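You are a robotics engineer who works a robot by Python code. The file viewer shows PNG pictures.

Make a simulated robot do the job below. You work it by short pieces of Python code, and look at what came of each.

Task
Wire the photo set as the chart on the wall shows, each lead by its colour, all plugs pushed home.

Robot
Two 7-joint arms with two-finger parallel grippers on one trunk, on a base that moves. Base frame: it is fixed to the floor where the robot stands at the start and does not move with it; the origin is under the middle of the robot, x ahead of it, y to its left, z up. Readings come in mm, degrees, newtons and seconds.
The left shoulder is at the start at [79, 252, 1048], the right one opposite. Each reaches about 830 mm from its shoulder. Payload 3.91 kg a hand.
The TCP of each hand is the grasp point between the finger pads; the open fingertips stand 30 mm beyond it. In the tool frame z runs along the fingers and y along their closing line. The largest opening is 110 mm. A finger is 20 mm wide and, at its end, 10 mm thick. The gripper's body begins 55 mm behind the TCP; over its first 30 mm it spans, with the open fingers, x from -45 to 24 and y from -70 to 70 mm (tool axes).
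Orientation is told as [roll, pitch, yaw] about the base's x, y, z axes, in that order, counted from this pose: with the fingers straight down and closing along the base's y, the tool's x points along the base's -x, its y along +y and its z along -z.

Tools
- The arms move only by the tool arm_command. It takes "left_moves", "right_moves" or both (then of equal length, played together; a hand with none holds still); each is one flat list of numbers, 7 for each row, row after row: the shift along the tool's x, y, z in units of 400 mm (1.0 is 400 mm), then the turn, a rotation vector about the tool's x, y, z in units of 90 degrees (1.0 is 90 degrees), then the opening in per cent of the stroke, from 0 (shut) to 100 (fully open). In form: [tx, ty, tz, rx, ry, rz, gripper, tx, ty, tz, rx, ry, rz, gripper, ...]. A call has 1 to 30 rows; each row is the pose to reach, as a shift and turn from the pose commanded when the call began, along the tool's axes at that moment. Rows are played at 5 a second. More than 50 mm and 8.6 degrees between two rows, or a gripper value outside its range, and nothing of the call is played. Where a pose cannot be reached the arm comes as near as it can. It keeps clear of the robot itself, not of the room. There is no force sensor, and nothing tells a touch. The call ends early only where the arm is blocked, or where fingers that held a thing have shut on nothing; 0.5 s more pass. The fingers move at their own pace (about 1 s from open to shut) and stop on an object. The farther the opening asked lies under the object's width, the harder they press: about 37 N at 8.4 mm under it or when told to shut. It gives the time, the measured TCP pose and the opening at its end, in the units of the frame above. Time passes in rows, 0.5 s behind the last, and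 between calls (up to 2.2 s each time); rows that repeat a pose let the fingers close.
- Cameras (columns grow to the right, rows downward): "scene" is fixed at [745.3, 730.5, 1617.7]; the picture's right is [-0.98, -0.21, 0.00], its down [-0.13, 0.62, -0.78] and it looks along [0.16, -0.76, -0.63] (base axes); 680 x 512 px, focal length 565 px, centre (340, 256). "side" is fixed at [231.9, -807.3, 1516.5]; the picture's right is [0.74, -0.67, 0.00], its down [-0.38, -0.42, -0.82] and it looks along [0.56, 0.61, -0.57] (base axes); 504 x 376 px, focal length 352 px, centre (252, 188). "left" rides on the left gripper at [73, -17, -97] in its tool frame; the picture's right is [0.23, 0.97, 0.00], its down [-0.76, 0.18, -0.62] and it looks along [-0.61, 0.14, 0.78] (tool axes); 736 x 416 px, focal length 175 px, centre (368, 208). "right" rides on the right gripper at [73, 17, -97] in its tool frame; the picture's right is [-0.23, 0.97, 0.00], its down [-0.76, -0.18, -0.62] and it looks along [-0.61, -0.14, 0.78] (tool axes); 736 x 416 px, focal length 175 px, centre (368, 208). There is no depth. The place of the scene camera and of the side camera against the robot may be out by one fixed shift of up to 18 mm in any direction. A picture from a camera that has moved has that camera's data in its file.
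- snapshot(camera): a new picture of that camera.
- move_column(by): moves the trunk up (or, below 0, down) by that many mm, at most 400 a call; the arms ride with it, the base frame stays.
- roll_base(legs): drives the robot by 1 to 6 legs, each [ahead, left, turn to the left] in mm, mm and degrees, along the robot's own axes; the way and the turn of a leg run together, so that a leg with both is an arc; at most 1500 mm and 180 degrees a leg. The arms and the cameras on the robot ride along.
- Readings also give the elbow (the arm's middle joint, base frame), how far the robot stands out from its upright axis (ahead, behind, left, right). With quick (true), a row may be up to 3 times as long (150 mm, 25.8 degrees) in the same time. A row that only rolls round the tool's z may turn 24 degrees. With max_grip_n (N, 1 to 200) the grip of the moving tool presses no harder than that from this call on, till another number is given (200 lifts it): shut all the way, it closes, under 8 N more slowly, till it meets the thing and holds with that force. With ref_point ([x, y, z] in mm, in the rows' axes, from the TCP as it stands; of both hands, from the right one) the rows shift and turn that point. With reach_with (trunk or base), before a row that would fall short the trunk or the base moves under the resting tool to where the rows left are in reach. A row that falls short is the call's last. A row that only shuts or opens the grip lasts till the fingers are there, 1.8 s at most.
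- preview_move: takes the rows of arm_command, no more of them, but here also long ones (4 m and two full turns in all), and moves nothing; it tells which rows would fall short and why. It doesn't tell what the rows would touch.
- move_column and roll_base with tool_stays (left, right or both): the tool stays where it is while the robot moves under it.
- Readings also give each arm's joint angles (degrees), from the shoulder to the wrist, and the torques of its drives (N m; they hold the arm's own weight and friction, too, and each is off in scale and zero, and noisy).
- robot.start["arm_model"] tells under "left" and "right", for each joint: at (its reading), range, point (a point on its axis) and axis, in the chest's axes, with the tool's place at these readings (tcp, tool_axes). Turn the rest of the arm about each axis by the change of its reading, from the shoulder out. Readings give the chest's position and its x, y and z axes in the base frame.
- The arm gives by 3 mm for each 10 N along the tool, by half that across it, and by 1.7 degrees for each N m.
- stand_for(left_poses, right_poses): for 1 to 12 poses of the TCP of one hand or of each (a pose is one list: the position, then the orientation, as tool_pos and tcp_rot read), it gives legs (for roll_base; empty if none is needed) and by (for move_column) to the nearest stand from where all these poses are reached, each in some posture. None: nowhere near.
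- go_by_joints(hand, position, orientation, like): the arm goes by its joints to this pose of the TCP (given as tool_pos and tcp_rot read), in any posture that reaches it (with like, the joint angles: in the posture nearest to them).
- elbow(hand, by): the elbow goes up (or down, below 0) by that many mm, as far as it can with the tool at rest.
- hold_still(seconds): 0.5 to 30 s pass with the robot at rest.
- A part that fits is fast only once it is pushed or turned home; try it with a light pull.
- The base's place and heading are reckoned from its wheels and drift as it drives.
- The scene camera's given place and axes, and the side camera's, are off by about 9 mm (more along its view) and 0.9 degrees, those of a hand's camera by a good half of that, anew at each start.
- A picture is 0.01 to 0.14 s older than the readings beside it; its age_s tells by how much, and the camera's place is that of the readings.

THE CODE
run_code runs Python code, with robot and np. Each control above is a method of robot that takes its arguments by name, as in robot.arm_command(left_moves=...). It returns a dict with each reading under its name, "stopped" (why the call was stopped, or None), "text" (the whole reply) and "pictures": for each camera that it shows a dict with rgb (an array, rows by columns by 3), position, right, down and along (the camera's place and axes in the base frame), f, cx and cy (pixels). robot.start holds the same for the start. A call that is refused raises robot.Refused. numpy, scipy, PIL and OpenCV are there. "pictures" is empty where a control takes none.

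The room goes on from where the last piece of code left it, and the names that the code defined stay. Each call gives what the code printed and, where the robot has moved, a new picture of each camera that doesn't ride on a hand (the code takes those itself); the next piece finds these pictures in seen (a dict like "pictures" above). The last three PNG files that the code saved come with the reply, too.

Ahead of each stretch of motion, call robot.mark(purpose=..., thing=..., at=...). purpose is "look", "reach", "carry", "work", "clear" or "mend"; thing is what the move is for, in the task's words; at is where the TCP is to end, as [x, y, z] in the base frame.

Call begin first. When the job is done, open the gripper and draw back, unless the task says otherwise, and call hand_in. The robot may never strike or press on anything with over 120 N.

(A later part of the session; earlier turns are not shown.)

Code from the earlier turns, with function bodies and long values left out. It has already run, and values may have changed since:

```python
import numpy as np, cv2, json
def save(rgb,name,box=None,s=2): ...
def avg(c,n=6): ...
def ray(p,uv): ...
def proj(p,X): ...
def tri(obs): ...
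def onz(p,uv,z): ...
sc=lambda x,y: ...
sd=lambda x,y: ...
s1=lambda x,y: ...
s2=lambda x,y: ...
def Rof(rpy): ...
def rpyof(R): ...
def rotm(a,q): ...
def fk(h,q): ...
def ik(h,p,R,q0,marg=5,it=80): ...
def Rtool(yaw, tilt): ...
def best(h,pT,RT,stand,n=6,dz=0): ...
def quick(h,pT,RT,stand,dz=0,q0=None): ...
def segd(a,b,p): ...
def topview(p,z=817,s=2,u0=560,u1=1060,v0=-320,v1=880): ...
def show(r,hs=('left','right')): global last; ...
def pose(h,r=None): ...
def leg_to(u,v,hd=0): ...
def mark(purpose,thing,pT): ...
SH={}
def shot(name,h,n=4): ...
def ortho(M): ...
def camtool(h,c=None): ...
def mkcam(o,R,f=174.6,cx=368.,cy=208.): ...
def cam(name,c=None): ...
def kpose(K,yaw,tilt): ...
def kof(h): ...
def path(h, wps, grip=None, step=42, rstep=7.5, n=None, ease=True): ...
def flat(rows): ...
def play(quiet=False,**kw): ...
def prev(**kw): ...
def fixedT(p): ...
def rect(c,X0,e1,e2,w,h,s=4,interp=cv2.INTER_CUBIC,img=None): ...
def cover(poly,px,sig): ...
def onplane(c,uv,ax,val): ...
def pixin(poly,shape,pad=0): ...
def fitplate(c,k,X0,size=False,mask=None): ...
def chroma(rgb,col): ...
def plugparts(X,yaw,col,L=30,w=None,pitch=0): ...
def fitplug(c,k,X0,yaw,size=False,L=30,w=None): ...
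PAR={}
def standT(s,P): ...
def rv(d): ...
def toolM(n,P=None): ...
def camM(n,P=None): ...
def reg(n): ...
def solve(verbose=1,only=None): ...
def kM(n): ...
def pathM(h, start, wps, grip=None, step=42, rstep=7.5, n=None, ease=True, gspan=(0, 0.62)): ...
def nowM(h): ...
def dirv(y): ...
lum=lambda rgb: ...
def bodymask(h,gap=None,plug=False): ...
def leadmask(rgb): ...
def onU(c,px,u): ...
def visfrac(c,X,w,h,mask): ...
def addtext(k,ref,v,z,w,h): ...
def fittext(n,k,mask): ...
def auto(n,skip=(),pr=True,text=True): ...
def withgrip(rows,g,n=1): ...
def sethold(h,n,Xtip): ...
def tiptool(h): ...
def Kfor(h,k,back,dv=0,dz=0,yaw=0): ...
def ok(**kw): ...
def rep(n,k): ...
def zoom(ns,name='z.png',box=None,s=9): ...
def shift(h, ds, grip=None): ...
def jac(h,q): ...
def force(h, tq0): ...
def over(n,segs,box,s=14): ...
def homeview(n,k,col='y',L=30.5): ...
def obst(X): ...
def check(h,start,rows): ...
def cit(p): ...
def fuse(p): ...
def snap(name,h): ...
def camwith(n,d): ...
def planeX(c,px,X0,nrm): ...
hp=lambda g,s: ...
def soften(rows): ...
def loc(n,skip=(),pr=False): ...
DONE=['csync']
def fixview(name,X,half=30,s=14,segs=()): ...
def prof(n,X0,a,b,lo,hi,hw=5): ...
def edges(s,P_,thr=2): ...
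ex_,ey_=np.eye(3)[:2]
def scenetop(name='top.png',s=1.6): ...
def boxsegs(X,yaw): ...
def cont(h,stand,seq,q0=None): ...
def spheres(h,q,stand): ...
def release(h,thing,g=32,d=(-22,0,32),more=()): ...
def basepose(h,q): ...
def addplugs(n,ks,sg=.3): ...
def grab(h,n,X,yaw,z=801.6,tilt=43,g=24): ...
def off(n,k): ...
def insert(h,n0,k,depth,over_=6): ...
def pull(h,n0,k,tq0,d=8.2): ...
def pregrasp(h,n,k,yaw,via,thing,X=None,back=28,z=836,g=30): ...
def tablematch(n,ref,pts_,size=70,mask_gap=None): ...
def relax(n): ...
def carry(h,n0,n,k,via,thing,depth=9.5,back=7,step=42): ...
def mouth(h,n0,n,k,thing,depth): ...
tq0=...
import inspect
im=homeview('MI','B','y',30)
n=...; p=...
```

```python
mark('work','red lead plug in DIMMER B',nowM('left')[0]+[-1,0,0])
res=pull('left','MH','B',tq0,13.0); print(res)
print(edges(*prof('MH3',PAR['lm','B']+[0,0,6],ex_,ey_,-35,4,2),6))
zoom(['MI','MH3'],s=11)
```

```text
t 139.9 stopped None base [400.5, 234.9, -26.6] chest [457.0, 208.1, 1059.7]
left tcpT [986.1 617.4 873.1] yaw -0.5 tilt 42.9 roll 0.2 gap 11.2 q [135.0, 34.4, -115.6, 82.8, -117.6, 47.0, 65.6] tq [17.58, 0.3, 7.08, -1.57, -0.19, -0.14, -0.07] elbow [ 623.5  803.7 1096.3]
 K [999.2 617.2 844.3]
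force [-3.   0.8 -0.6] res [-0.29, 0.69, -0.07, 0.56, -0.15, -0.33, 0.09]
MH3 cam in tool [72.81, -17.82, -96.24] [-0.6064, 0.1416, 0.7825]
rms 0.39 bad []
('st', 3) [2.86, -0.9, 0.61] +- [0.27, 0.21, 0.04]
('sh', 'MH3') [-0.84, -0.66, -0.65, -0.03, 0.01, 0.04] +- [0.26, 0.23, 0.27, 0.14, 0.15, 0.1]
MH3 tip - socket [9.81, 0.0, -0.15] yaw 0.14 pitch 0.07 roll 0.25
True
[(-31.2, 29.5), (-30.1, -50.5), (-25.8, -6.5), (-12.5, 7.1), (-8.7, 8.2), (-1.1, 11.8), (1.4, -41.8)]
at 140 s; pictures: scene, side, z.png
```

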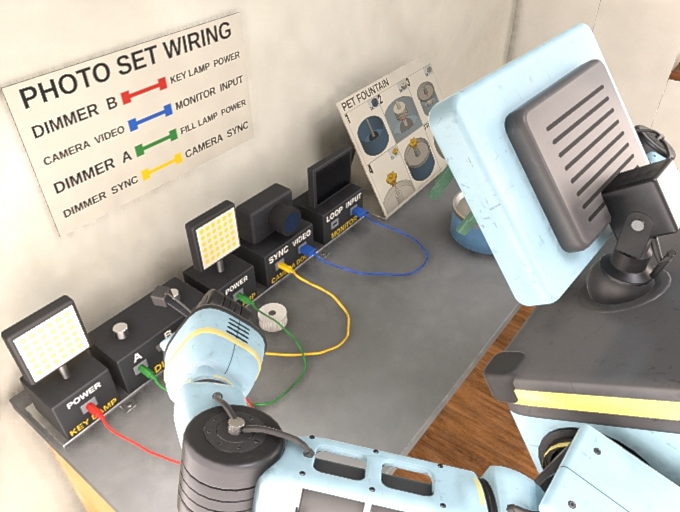

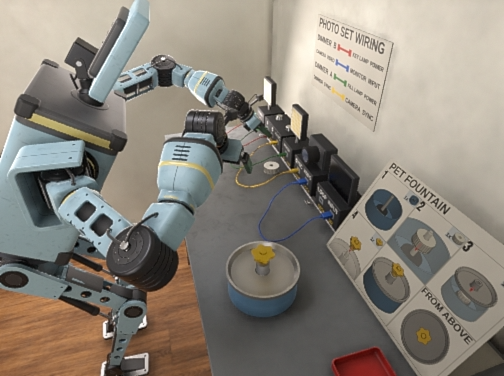

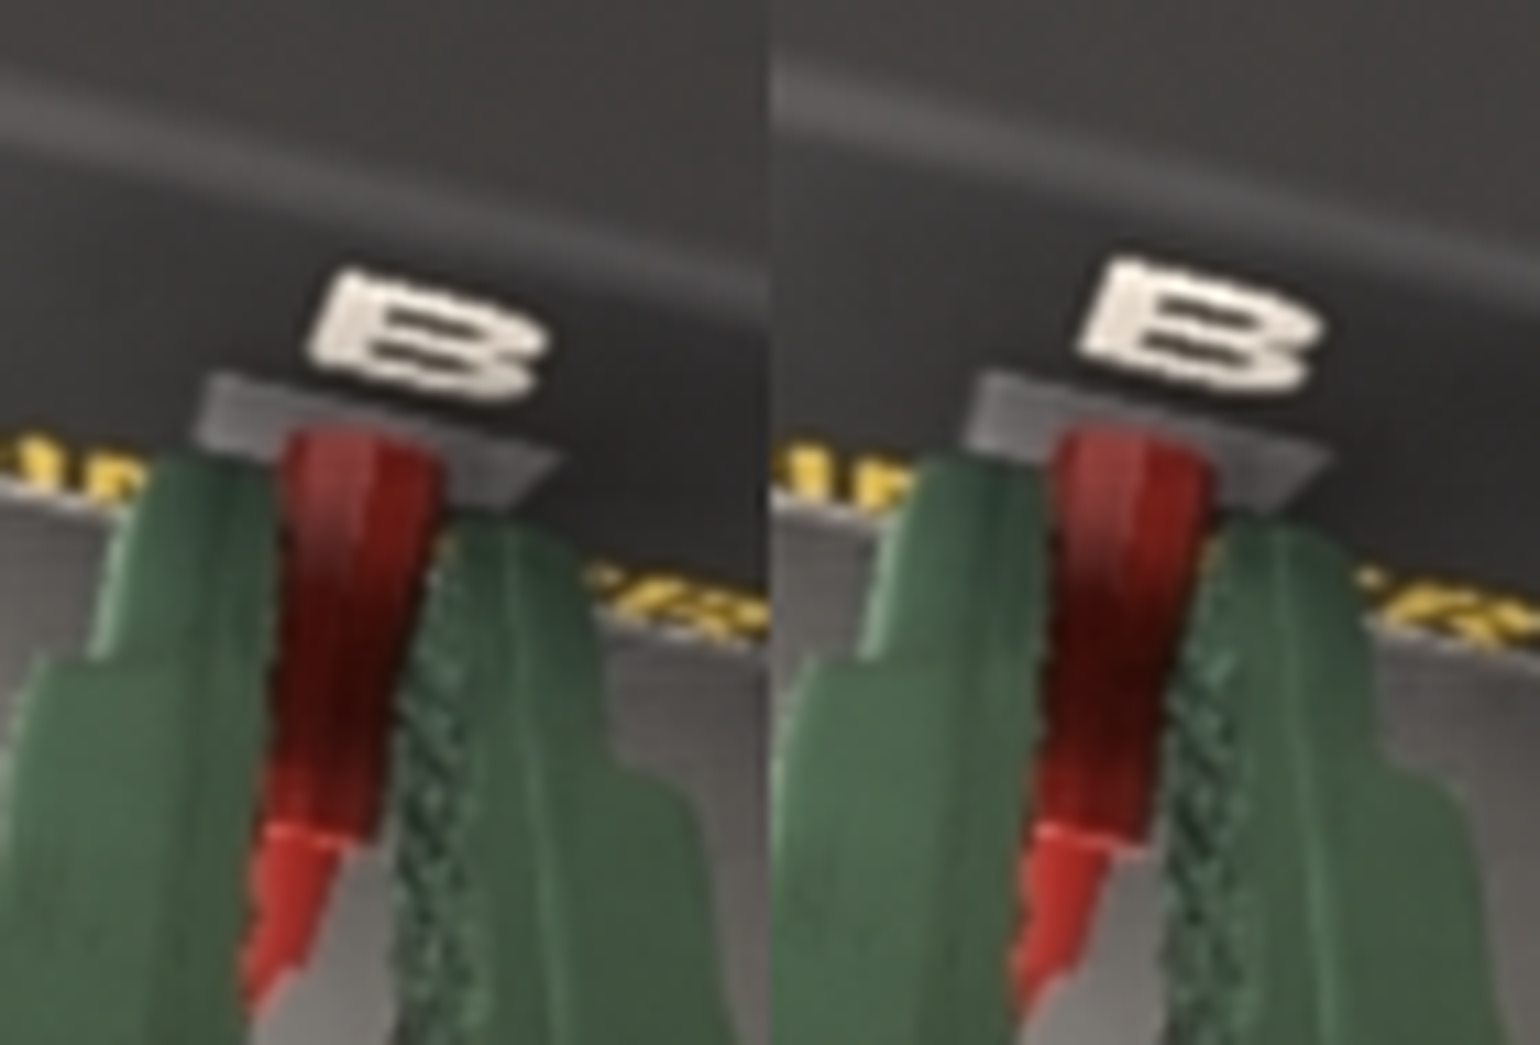

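```python
for n,k in [('RJ2','A'),('RJ3','A'),('RN2','key'),('RN3','key'),('MD2','fill'),('MD3','fill'),('MH2','B'),('MI','B'),('MH3','B'),('MH3','A'),('MH3','fill'),('MH3','dsync'),('RF3','dsync')]:
    print(n,k,edges(*prof(n,PAR['lm',k]+[0,0,6],ex_,ey_,-35,5,2),8))
    print('    plate', edges(*prof(n,PAR['lm',k]+[0,10,0],ex_,ey_,-8,6,1),8), edges(*prof(n,PAR['lm',k]+[0,-10,0],ex_,ey_,-8,6,1),8))
ims=[homeview(n,k,'y',30) for n,k in [('RN3','key'),('MD3','fill'),('MH3','B')]]
import cv2
save(np.hstack([cv2.resize(i,None,fx=.4,fy=.4,interpolation=cv2.INTER_AREA) for i in ims]),'cmp.png')
```

```text
RJ2 A [(-30.2, 10.0), (-29.2, -44.0), (-8.2, 11.6), (0.0, 42.8), (1.2, -60.9), (4.7, 130.3)]
    plate [(-3.7, -11.0), (-2.4, 46.0), (1.6, 16.9), (2.8, -67.1), (5.3, 153.2)] [(-3.3, -30.5), (-2.2, 56.2), (-1.1, -13.7), (1.6, 11.0), (2.9, -46.4)]
RJ3 A [(-30.4, 8.6), (-29.3, -41.3), (-8.5, 12.5), (-0.1, 35.1), (1.2, -58.3)]
    plate [(-3.9, -16.7), (-2.6, 50.6), (1.5, 11.7), (2.9, -52.1), (5.4, 119.0)] [(-3.5, -21.5), (-2.4, 45.3), (-1.3, -12.2), (1.8, 17.6), (3.0, -56.1), (4.2, 8.9)]
RN2 key [(-29.4, -28.2), (-0.2, 51.0), (1.1, -65.4), (2.3, 8.1), (4.8, 92.2)]
    plate [(-3.8, -9.8), (-2.6, 62.8), (-1.5, -14.2), (1.6, 27.2), (2.8, -72.1), (4.0, 9.9)] [(-3.7, -20.5), (-2.5, 49.5), (-1.3, -11.7), (1.8, 18.7), (2.9, -59.5), (5.0, -11.3)]
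RN3 key [(-29.5, -28.1), (-0.2, 43.1), (1.1, -61.3), (4.8, 74.3)]
    plate [(-3.9, -13.4), (-2.7, 63.9), (-1.6, -16.3), (1.6, 19.5), (2.9, -55.9)] [(-3.9, -17.9), (-2.6, 42.8), (-1.4, -8.9), (1.8, 22.5), (3.0, -60.0), (5.2, -8.2)]
MD2 fill [(-30.8, 19.0), (-29.5, -43.7), (-0.1, 23.9), (1.4, -45.2)]
    plate [(-4.7, -10.1), (-3.0, 52.7), (-1.6, -8.0), (2.1, 8.7), (3.4, -44.4)] [(-4.8, -15.2), (-3.0, 39.4), (3.4, -38.7)]
MD3 fill [(-31.1, 24.9), (-29.8, -47.7), (-0.3, 18.6), (1.5, -40.9)]
    plate [(-4.8, -12.2), (-3.2, 53.8), (3.7, -43.9)] [(-4.9, -17.5), (-3.1, 38.5), (3.6, -31.4)]
MH2 B [(-31.3, 14.8), (-30.1, -37.7), (-8.8, 8.8), (-1.3, 11.3), (1.4, -40.8), (4.0, 136.7)]
    plate [(-4.5, -8.5), (-2.8, 59.9), (-1.5, -11.8), (1.9, 9.8), (3.3, -49.9)] [(-3.9, -12.4), (-2.6, 33.8), (3.3, -33.9)]
MI B [(-31.0, 25.7), (-29.9, -43.5), (-25.7, -8.5), (-1.0, 15.3), (1.3, -44.0), (3.8, 126.9)]
    plate [(-2.7, 57.4), (-1.3, -11.7), (3.1, -42.1)] [(-3.8, -9.7), (-2.4, 29.4), (2.9, -37.0)]
MH3 B [(-31.2, 29.5), (-30.1, -50.5), (-8.7, 8.2), (-1.1, 11.8), (1.4, -41.8), (4.2, 137.7)]
    plate [(-2.9, 49.9), (-1.4, -9.9), (2.1, 8.6), (3.5, -48.3)] [(-4.0, -9.2), (-2.6, 20.1), (1.3, 8.1), (3.3, -34.0), (5.5, -8.8)]
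MH3 A [(-30.2, 29.4), (-29.1, -32.2), (0.0, 55.5), (1.5, -79.7), (4.4, 143.7)]
    plate [(-7.3, 11.9), (-2.2, 52.4), (2.1, 10.9), (3.5, -75.6)] [(-7.0, 8.8), (-2.9, 67.0), (3.4, -55.8)]
MH3 fill [(-30.9, 22.0), (-29.6, -22.0), (-0.6, 39.7), (1.1, -52.7)]
    plate [(-7.9, 11.5), (-6.6, -17.7), (-3.0, 24.6), (-1.3, 20.5), (0.6, -39.2)] [(-0.9, 11.6), (1.2, 27.6), (3.1, -53.7)]
MH3 dsync [(-30.2, 35.1), (-29.0, -12.3), (-0.1, -16.7), (1.3, -58.9), (4.5, 115.8)]
    plate [(-3.1, 56.0), (2.2, -40.0), (4.8, -13.9)] [(-1.8, 49.5), (1.7, 11.8), (3.2, -52.8)]
RF3 dsync [(-29.4, -58.5), (-27.0, -11.1), (-25.0, -9.0), (-9.3, 10.0), (-0.5, -10.4), (1.2, -46.4), (4.0, 113.7)]
    plate [(-2.6, 36.9), (1.6, 14.0), (3.0, -43.7)] [(-2.3, 26.1), (1.8, 15.3), (3.0, -49.6), (5.8, 110.5)]
at 140 s; pictures: cmp.png
```

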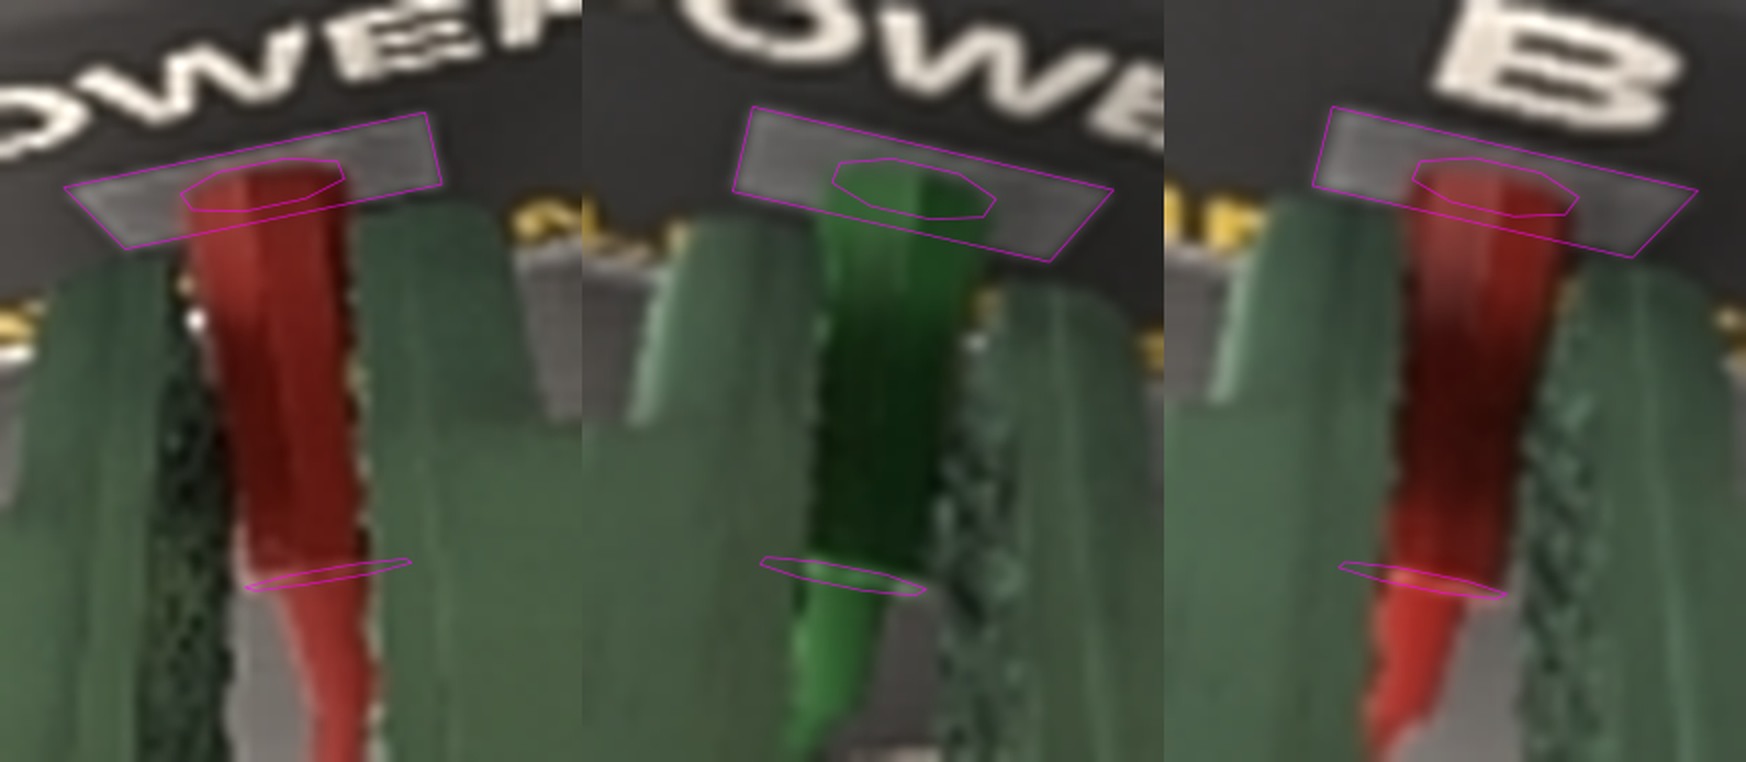

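```python
print([k for k in SH['MH1'].keys()])
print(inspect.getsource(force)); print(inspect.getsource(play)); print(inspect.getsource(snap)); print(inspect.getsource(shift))
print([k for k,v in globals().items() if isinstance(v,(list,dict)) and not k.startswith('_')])
for n,k in [('RJ1','A'),('RN1','key'),('MD1','fill'),('MH1','B')]:
    print(n,toolM(n)[0].round(1))
```

```text
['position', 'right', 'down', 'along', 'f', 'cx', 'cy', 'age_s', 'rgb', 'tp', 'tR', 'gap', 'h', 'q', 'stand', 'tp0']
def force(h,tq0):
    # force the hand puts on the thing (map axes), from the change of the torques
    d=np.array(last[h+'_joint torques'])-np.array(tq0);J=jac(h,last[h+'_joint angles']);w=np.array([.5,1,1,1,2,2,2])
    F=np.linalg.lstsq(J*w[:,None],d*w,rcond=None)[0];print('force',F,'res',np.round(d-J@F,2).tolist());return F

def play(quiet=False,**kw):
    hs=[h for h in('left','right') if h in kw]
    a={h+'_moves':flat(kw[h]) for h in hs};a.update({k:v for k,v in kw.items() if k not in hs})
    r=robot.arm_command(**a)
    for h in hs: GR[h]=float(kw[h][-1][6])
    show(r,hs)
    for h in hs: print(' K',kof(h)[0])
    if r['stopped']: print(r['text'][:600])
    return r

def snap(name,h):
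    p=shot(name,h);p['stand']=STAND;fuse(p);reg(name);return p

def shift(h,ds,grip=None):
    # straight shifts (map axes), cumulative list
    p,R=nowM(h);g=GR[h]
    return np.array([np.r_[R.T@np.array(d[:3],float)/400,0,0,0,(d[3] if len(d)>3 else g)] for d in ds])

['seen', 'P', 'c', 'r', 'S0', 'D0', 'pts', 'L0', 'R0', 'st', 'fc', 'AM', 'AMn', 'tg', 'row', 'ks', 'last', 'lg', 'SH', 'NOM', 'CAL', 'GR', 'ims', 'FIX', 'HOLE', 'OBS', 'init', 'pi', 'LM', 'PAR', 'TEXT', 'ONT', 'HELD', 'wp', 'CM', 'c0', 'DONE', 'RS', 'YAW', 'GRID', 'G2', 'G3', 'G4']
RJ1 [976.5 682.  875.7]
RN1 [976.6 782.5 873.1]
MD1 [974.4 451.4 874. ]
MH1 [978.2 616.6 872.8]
at 140 s; pictures: none, as the robot has not moved
```

```python
play(left=shift('left',[(-1.5,0,.1)])); force('left',tq0)
snap('MJ','left'); loc('MJ',DONE+['B']); rep('MJ','B')
for k in ['A','B','dsync']: print(k,edges(*prof('MJ',PAR['lm',k]+[0,0,6],ex_,ey_,-35,4,2),8))
zoom(['MI','MJ'],s=11)
```

```text
t 140.3 stopped None base [400.4, 234.9, -26.6] chest [457.3, 207.9, 1059.7]
left tcpT [985.9 617.4 873. ] yaw -0.3 tilt 43.2 roll 0.1 gap 11.2 q [135.0, 34.5, -115.5, 83.1, -118.3, 47.0, 66.2] tq [17.61, 0.03, 6.96, -0.56, 0.4, 0.25, -0.16] elbow [ 626.3  806.8 1096.5]
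 K [999.2 617.3 844.3]
force [-8.6  0.9  0.8] res [-0.05, 0.46, -0.08, 0.3, -0.03, -0.25, 0.0]
MJ cam in tool [73.16, -16.98, -98.3] [-0.6091, 0.1422, 0.7803]
rms 0.41 bad []
('st', 3) [2.83, -0.93, 0.6] +- [0.27, 0.2, 0.04]
('sh', 'MJ') [-0.19, -0.35, -1.54, 0.03, 0.02, -0.05] +- [0.23, 0.22, 0.16, 0.12, 0.15, 0.08]
MJ tip - socket [9.83, 0.03, -0.14] yaw 0.22 pitch 0.35 roll 0.12
A [(-30.3, 31.9), (-29.2, -33.5), (-0.1, 54.9), (1.5, -81.2)]
B [(-31.3, 27.1), (-30.1, -49.5), (-8.6, 8.3), (-1.3, 12.3), (1.5, -43.4)]
dsync [(-30.0, 44.2), (-28.8, -15.2), (-1.3, 8.5), (-0.1, -18.1), (1.5, -59.0)]
at 140 s; pictures: scene, side, z.png
```

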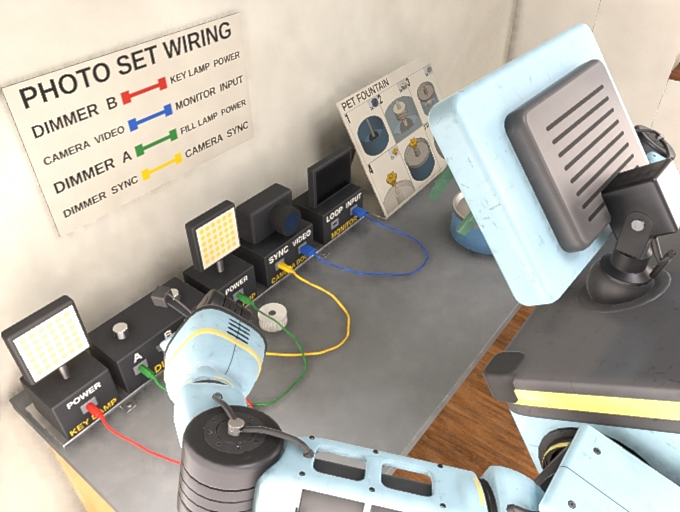

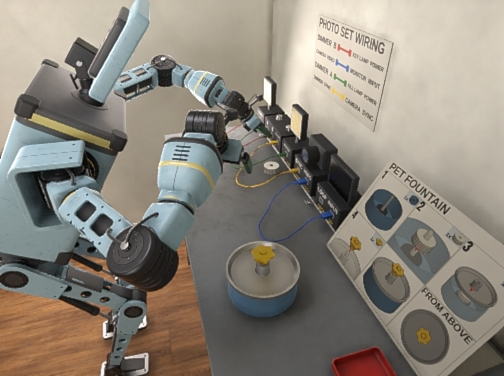

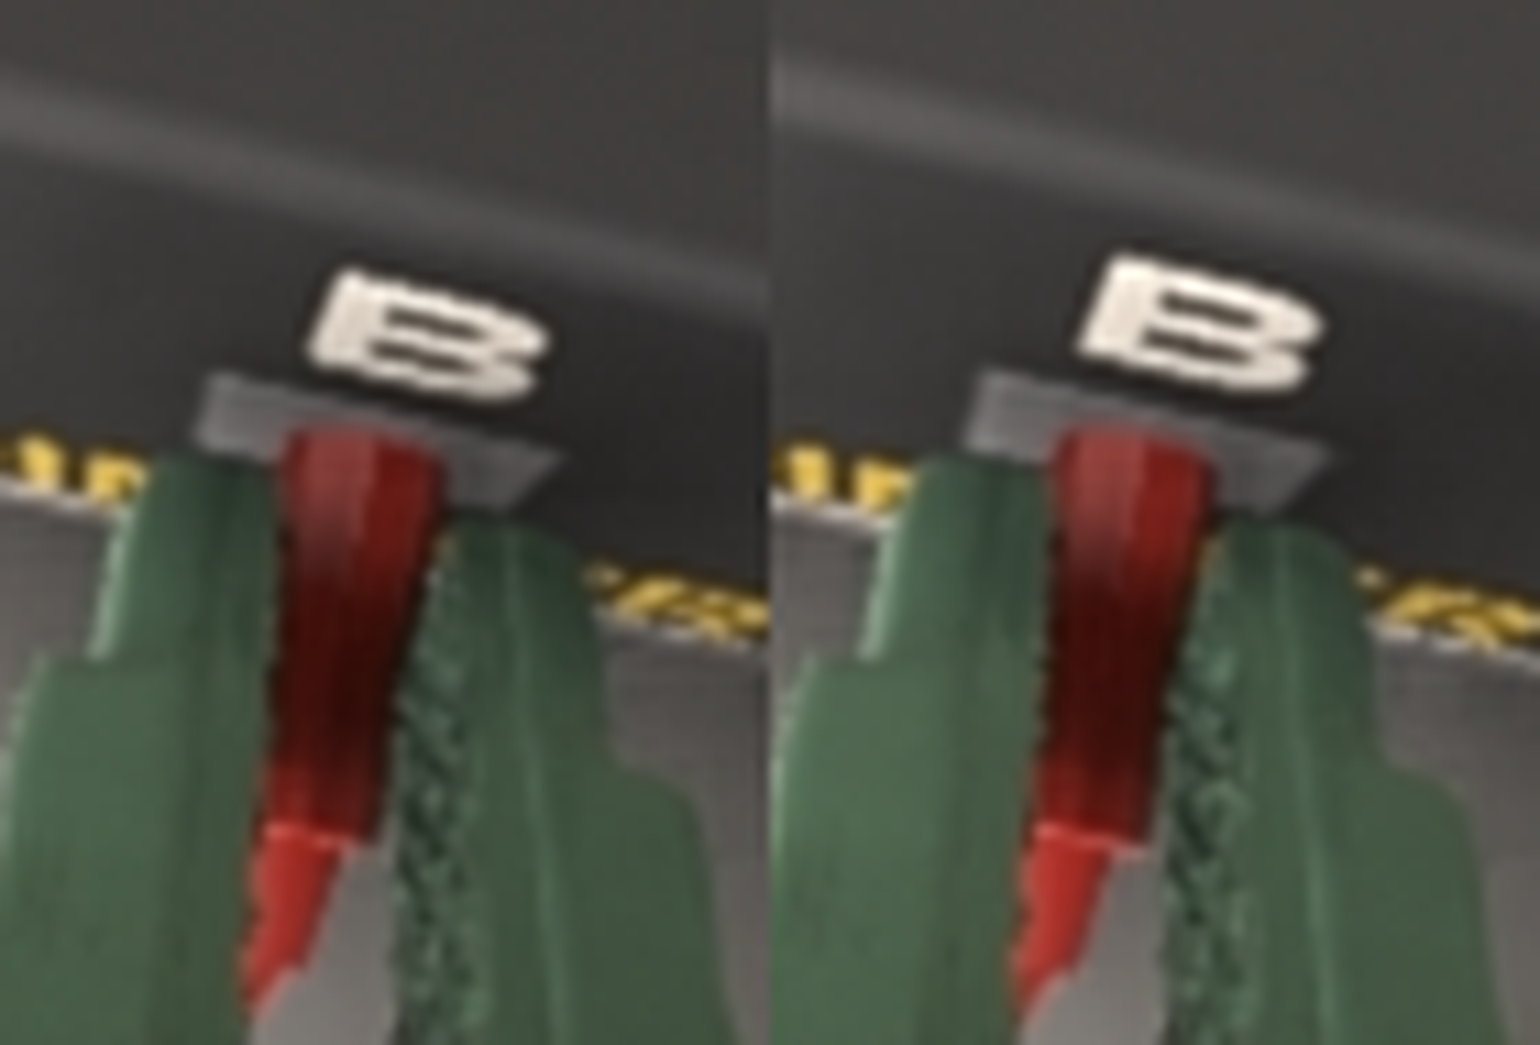

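```python
DONE.append('B')
release('left','red lead plug in DIMMER B',g=30)
snap('MK','left'); loc('MK',DONE)
for k in ['key','A','B','dsync','fill']: print(k,edges(*prof('MK',PAR['lm',k]+[0,0,6],ex_,ey_,-35,4,2),8))
save(SH['MK']['rgb'],'l.png',(100,20,640,320),3)
```

```text
t 141.8 stopped None base [400.4, 234.9, -26.6] chest [458.1, 209.4, 1059.2]
left tcpT [960.3 617.  903.3] yaw -0.3 tilt 42.7 roll 0.4 gap 33.0 q [140.1, 37.7, -116.0, 90.2, -116.5, 50.5, 67.4] tq [18.43, -0.72, 8.4, -2.29, -0.32, -0.14, -0.17] elbow [ 610.3  820.4 1117.5]
 K [973.3 616.7 874.5]
MK cam in tool [73.31, -17.62, -96.64] [-0.6061, 0.1414, 0.7827]
rms 0.4 bad []
('st', 3) [2.85, -0.91, 0.6] +- [0.26, 0.2, 0.03]
('sh', 'MK') [0.63, 0.16, -0.01, 0.0, -0.0, -0.05] +- [0.25, 0.22, 0.25, 0.03, 0.15, 0.05]
key [(-31.1, 42.1), (-29.5, -32.2), (-0.3, 71.6), (1.6, -60.6)]
A [(-30.3, 22.6), (-29.0, -14.7), (-0.1, 47.0), (1.7, -65.8)]
B [(-31.3, 16.5), (-30.0, -14.0), (-1.1, 37.6), (1.8, -56.5)]
dsync [(-31.5, 11.1), (-29.0, -9.1), (1.8, -53.5)]
fill [(-31.5, 21.6), (-29.4, -11.8), (-14.0, -9.6), (-0.5, 24.3), (1.8, -42.7)]
at 142 s; pictures: scene, side, l.png
```

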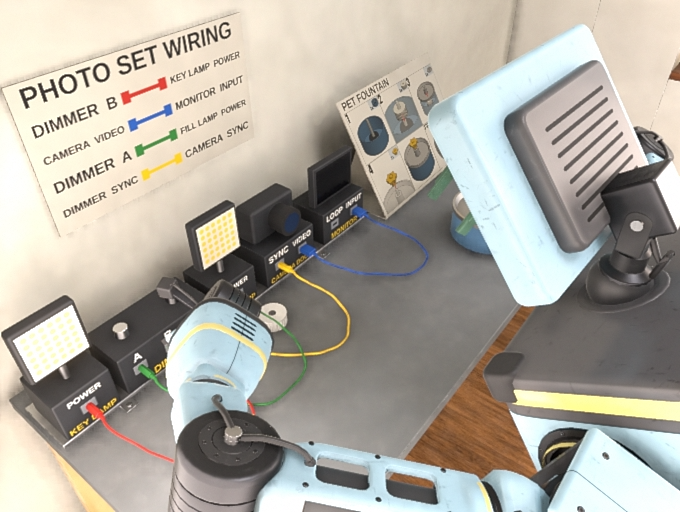

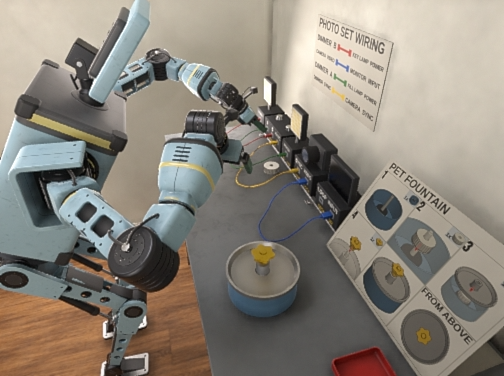

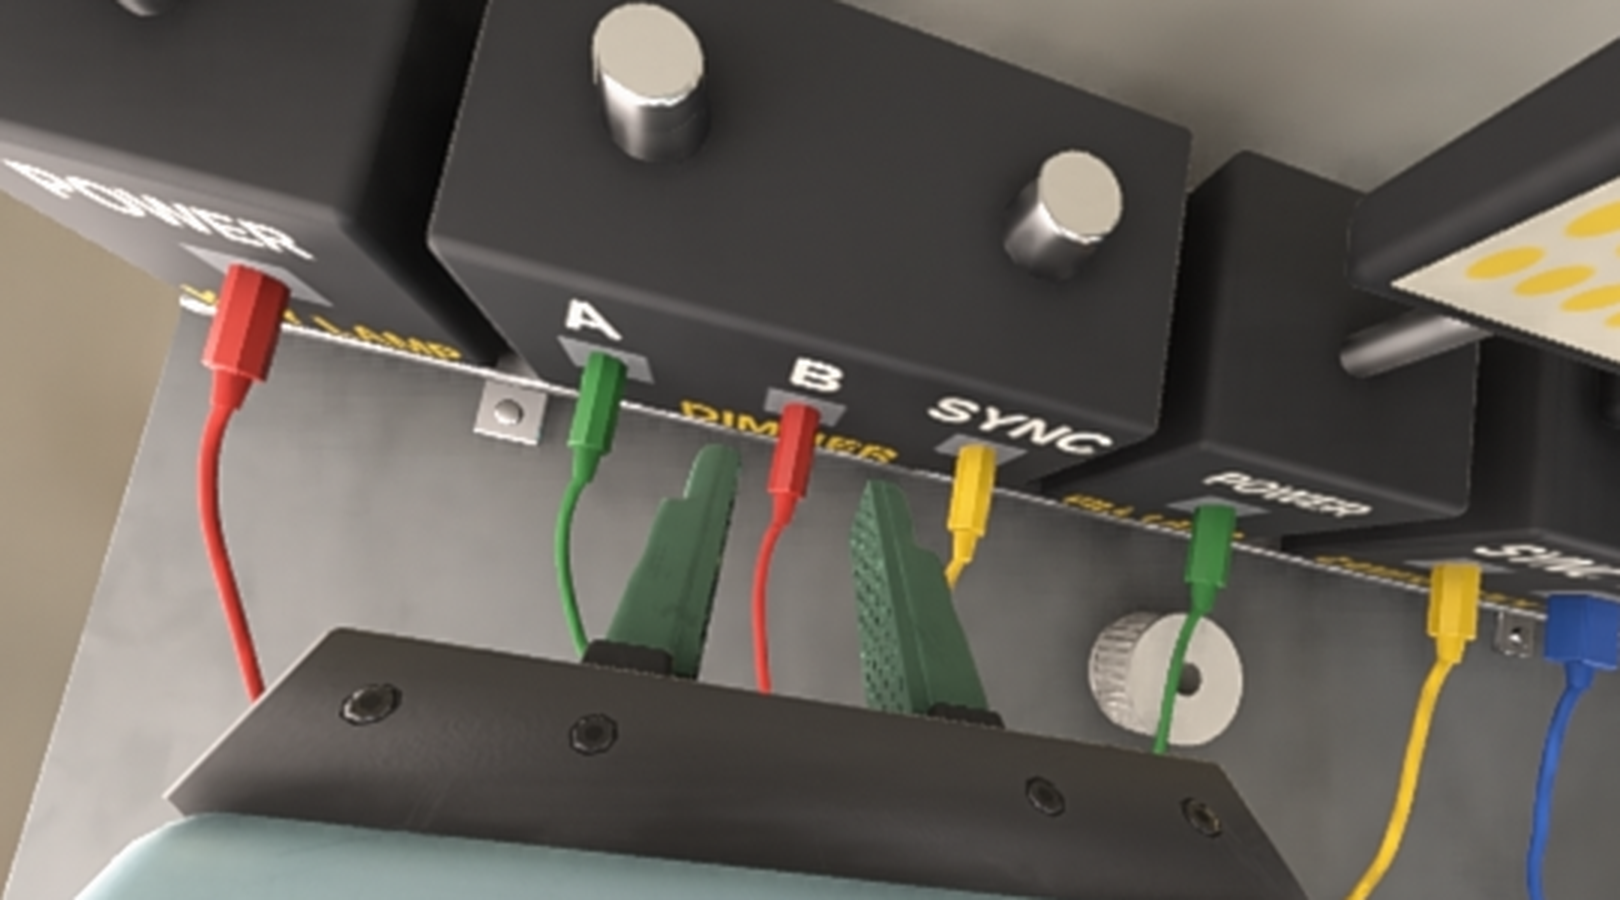

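```python
rows=pathM('left',nowM('left'),[(900,616,930,0,43),(760,610,1010,-20,38)],grip=100,gspan=(.25,.9))
print(len(rows)); check('left',nowM('left'),rows); print(ok(left=rows))
```

```text
8
rows 8 joint margin 16 {'f_dev': 44}
every row is in reach
True
at 142 s; pictures: scene, side
```

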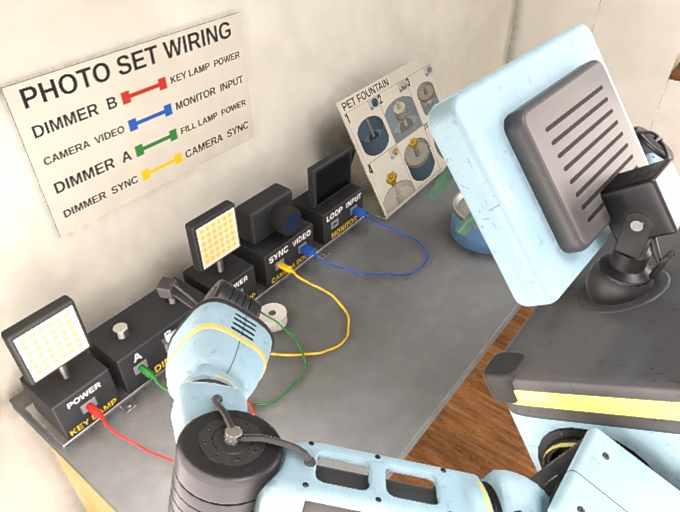

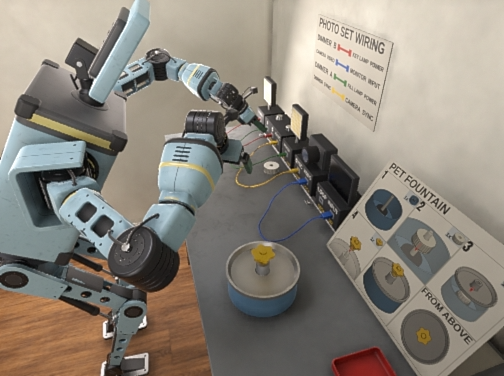

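```python
p0,R0_=nowM('left')
mark('clear','red lead plug in DIMMER B',p0+R0_@rows[-1][:3]*400)
play(left=rows)
snap('ML','left')
save(SH['ML']['rgb'],'l.png',(100,20,640,300),3)
pr=robot.snapshot(camera='right')['pictures']['right']; save(pr['rgb'],'r.png',None,2)
ps=robot.snapshot(camera='scene')['pictures']['scene']
s0=robot.start['pictures']['scene']['rgb']
save(np.vstack([np.asarray(s0)[100:512,0:560],np.asarray(ps['rgb'])[100:512,0:560]]),'s.png',None,2)
```

```text
t 143.8 stopped None base [400.4, 235.0, -26.6] chest [457.9, 209.4, 1059.1]
left tcpT [ 751.8  615.9 1041. ] yaw -20.6 tilt 38.1 roll -0.1 gap 110.0 q [151.6, 63.0, -93.7, 127.7, -94.2, 72.8, 48.0] tq [10.8, -3.47, 7.37, -3.08, -0.31, -0.34, -0.15] elbow [ 495.3  921.7 1130.6]
 K [ 761.8  612.2 1011.2]
ML cam in tool [72.67, -18.47, -97.25] [-0.6084, 0.1389, 0.7814]
at 144 s; pictures: scene, side, l.png, r.png, s.png
```

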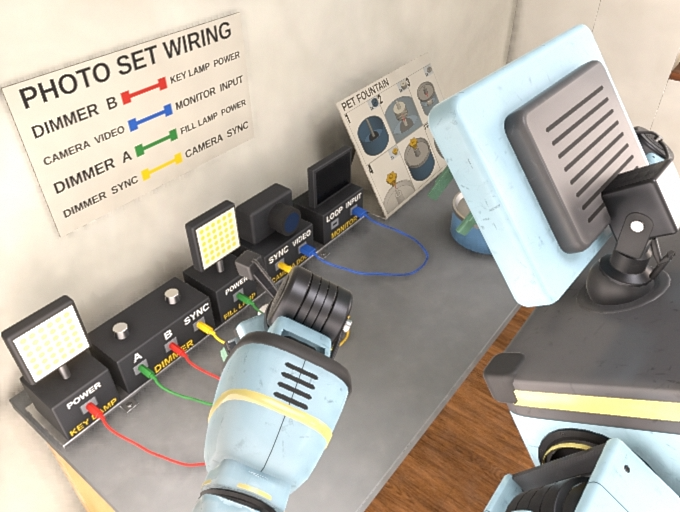

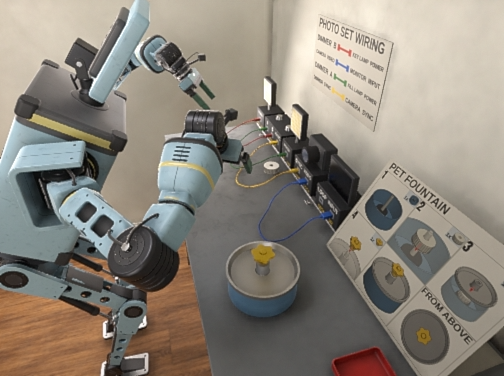

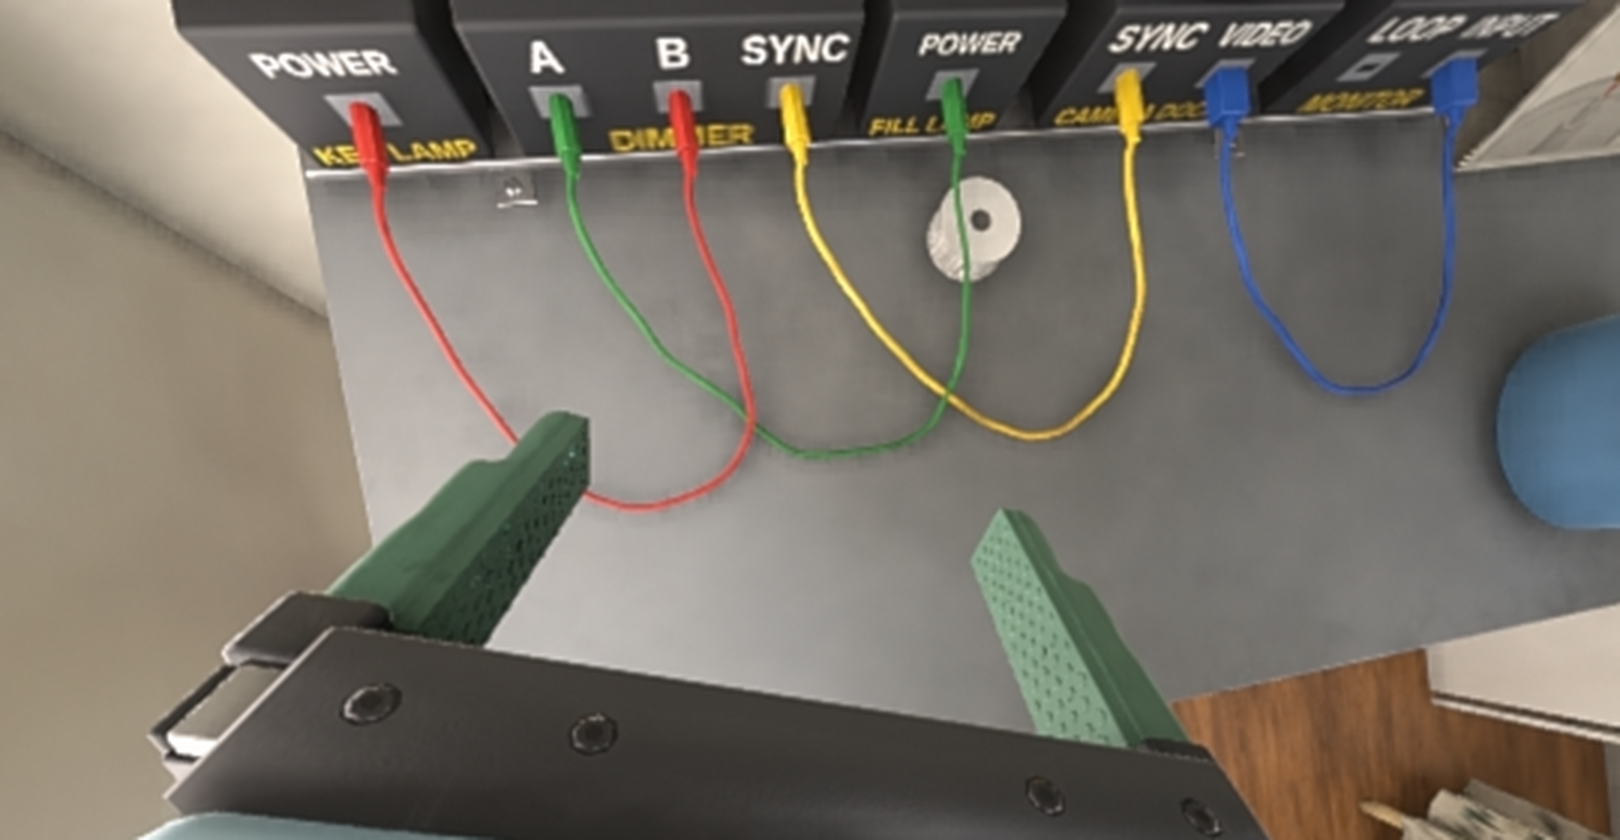

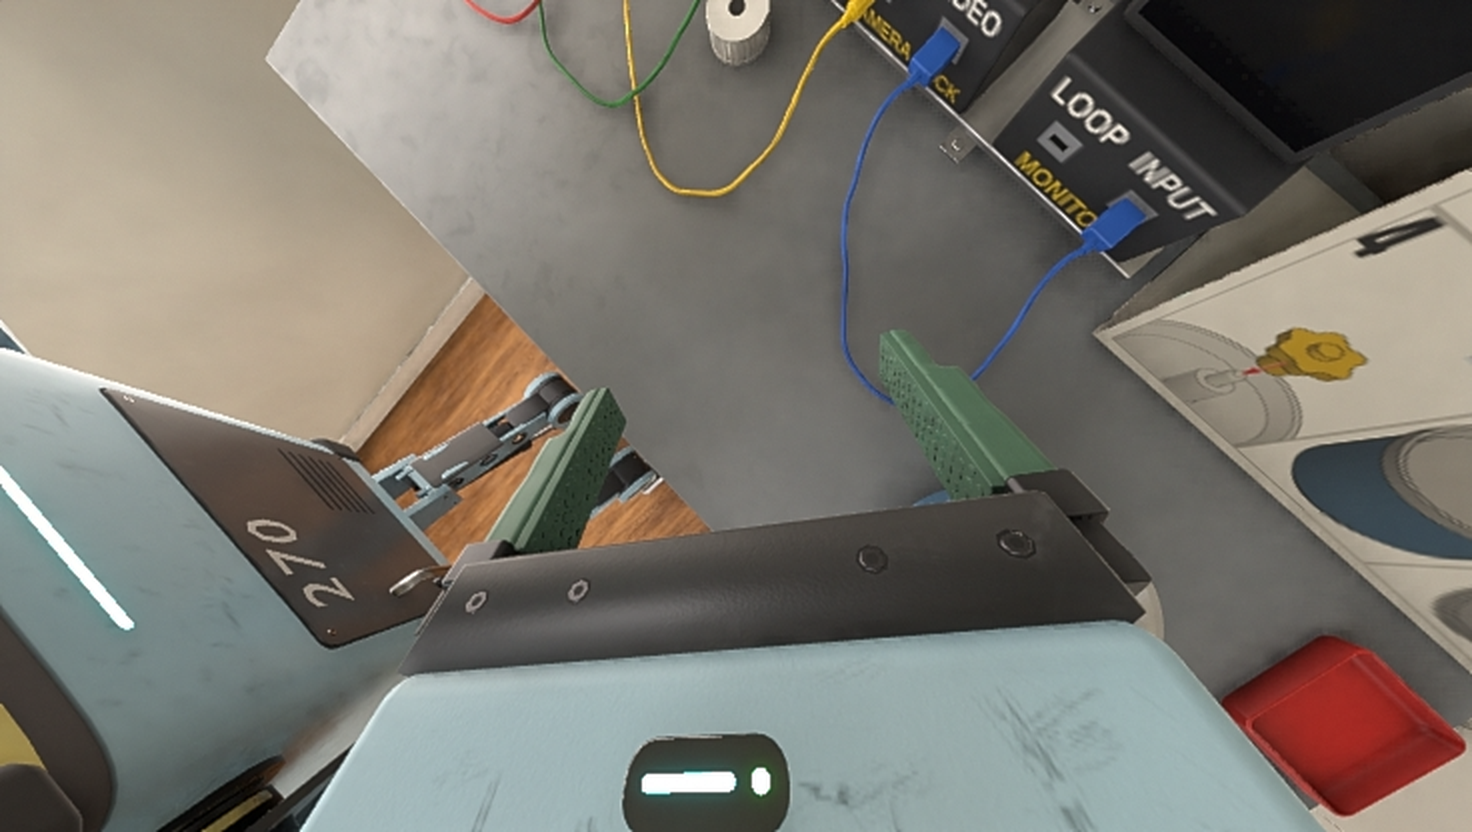

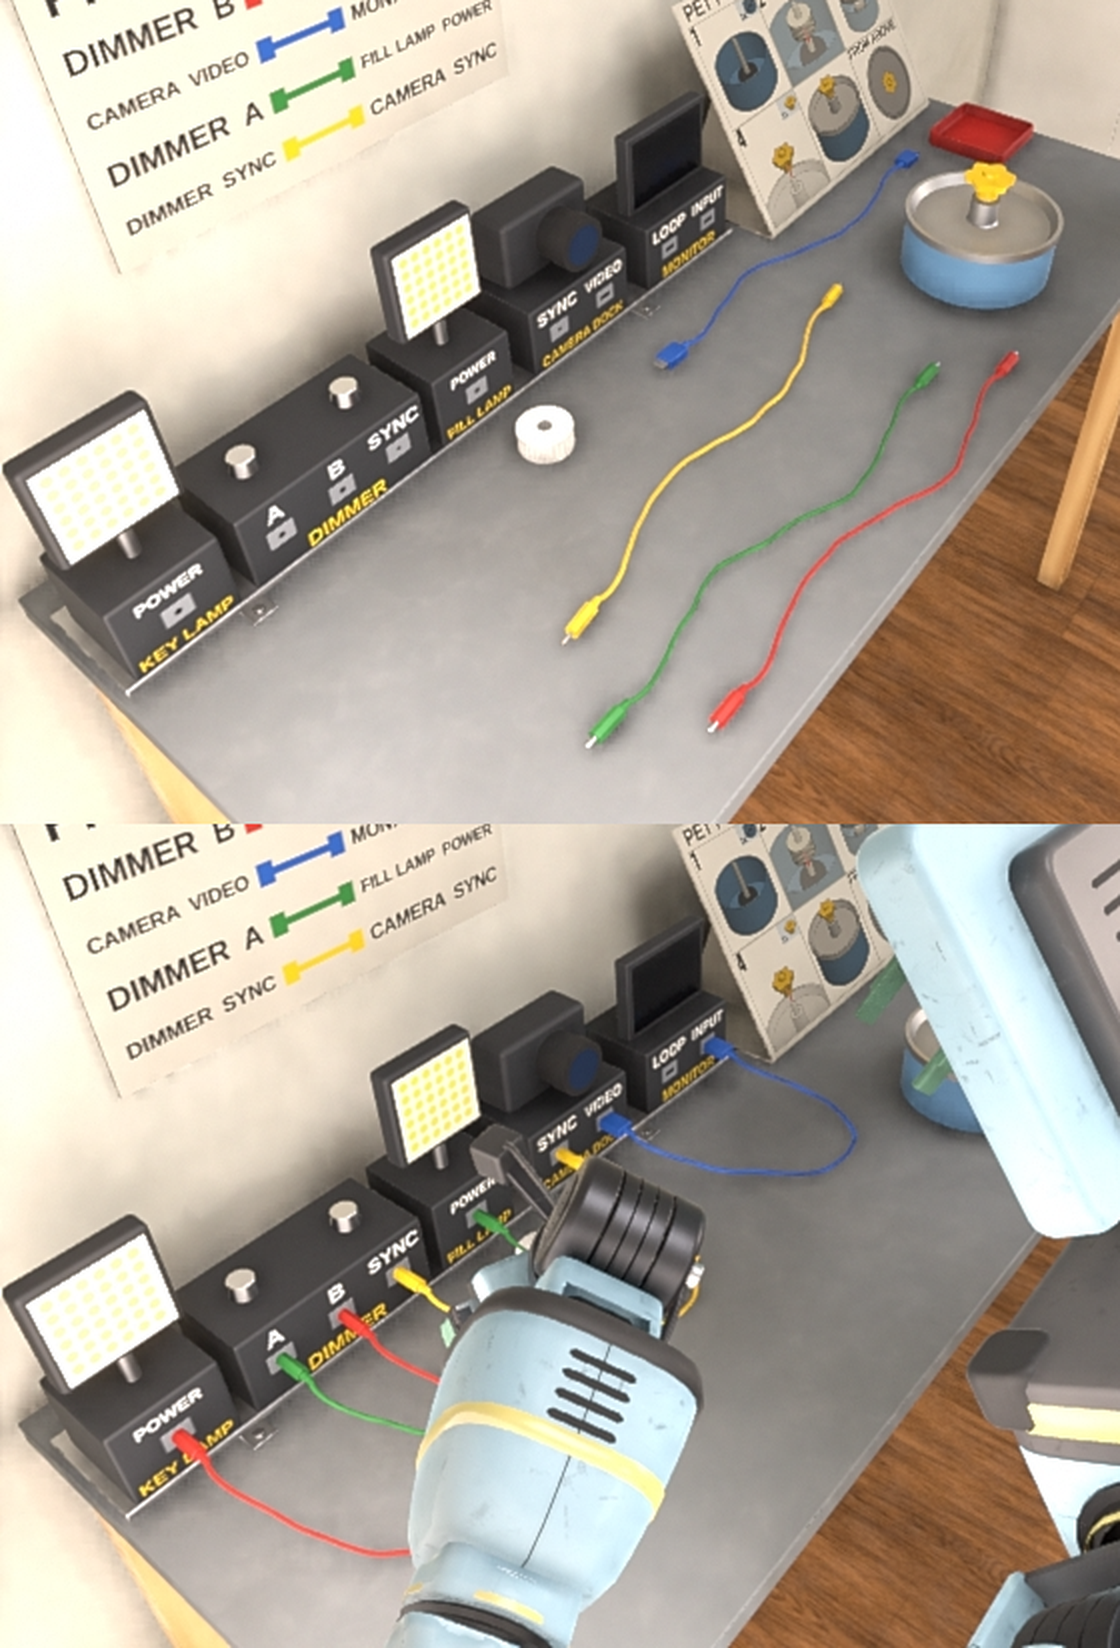

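Request:
hand_in()

```text
Handed in.
```

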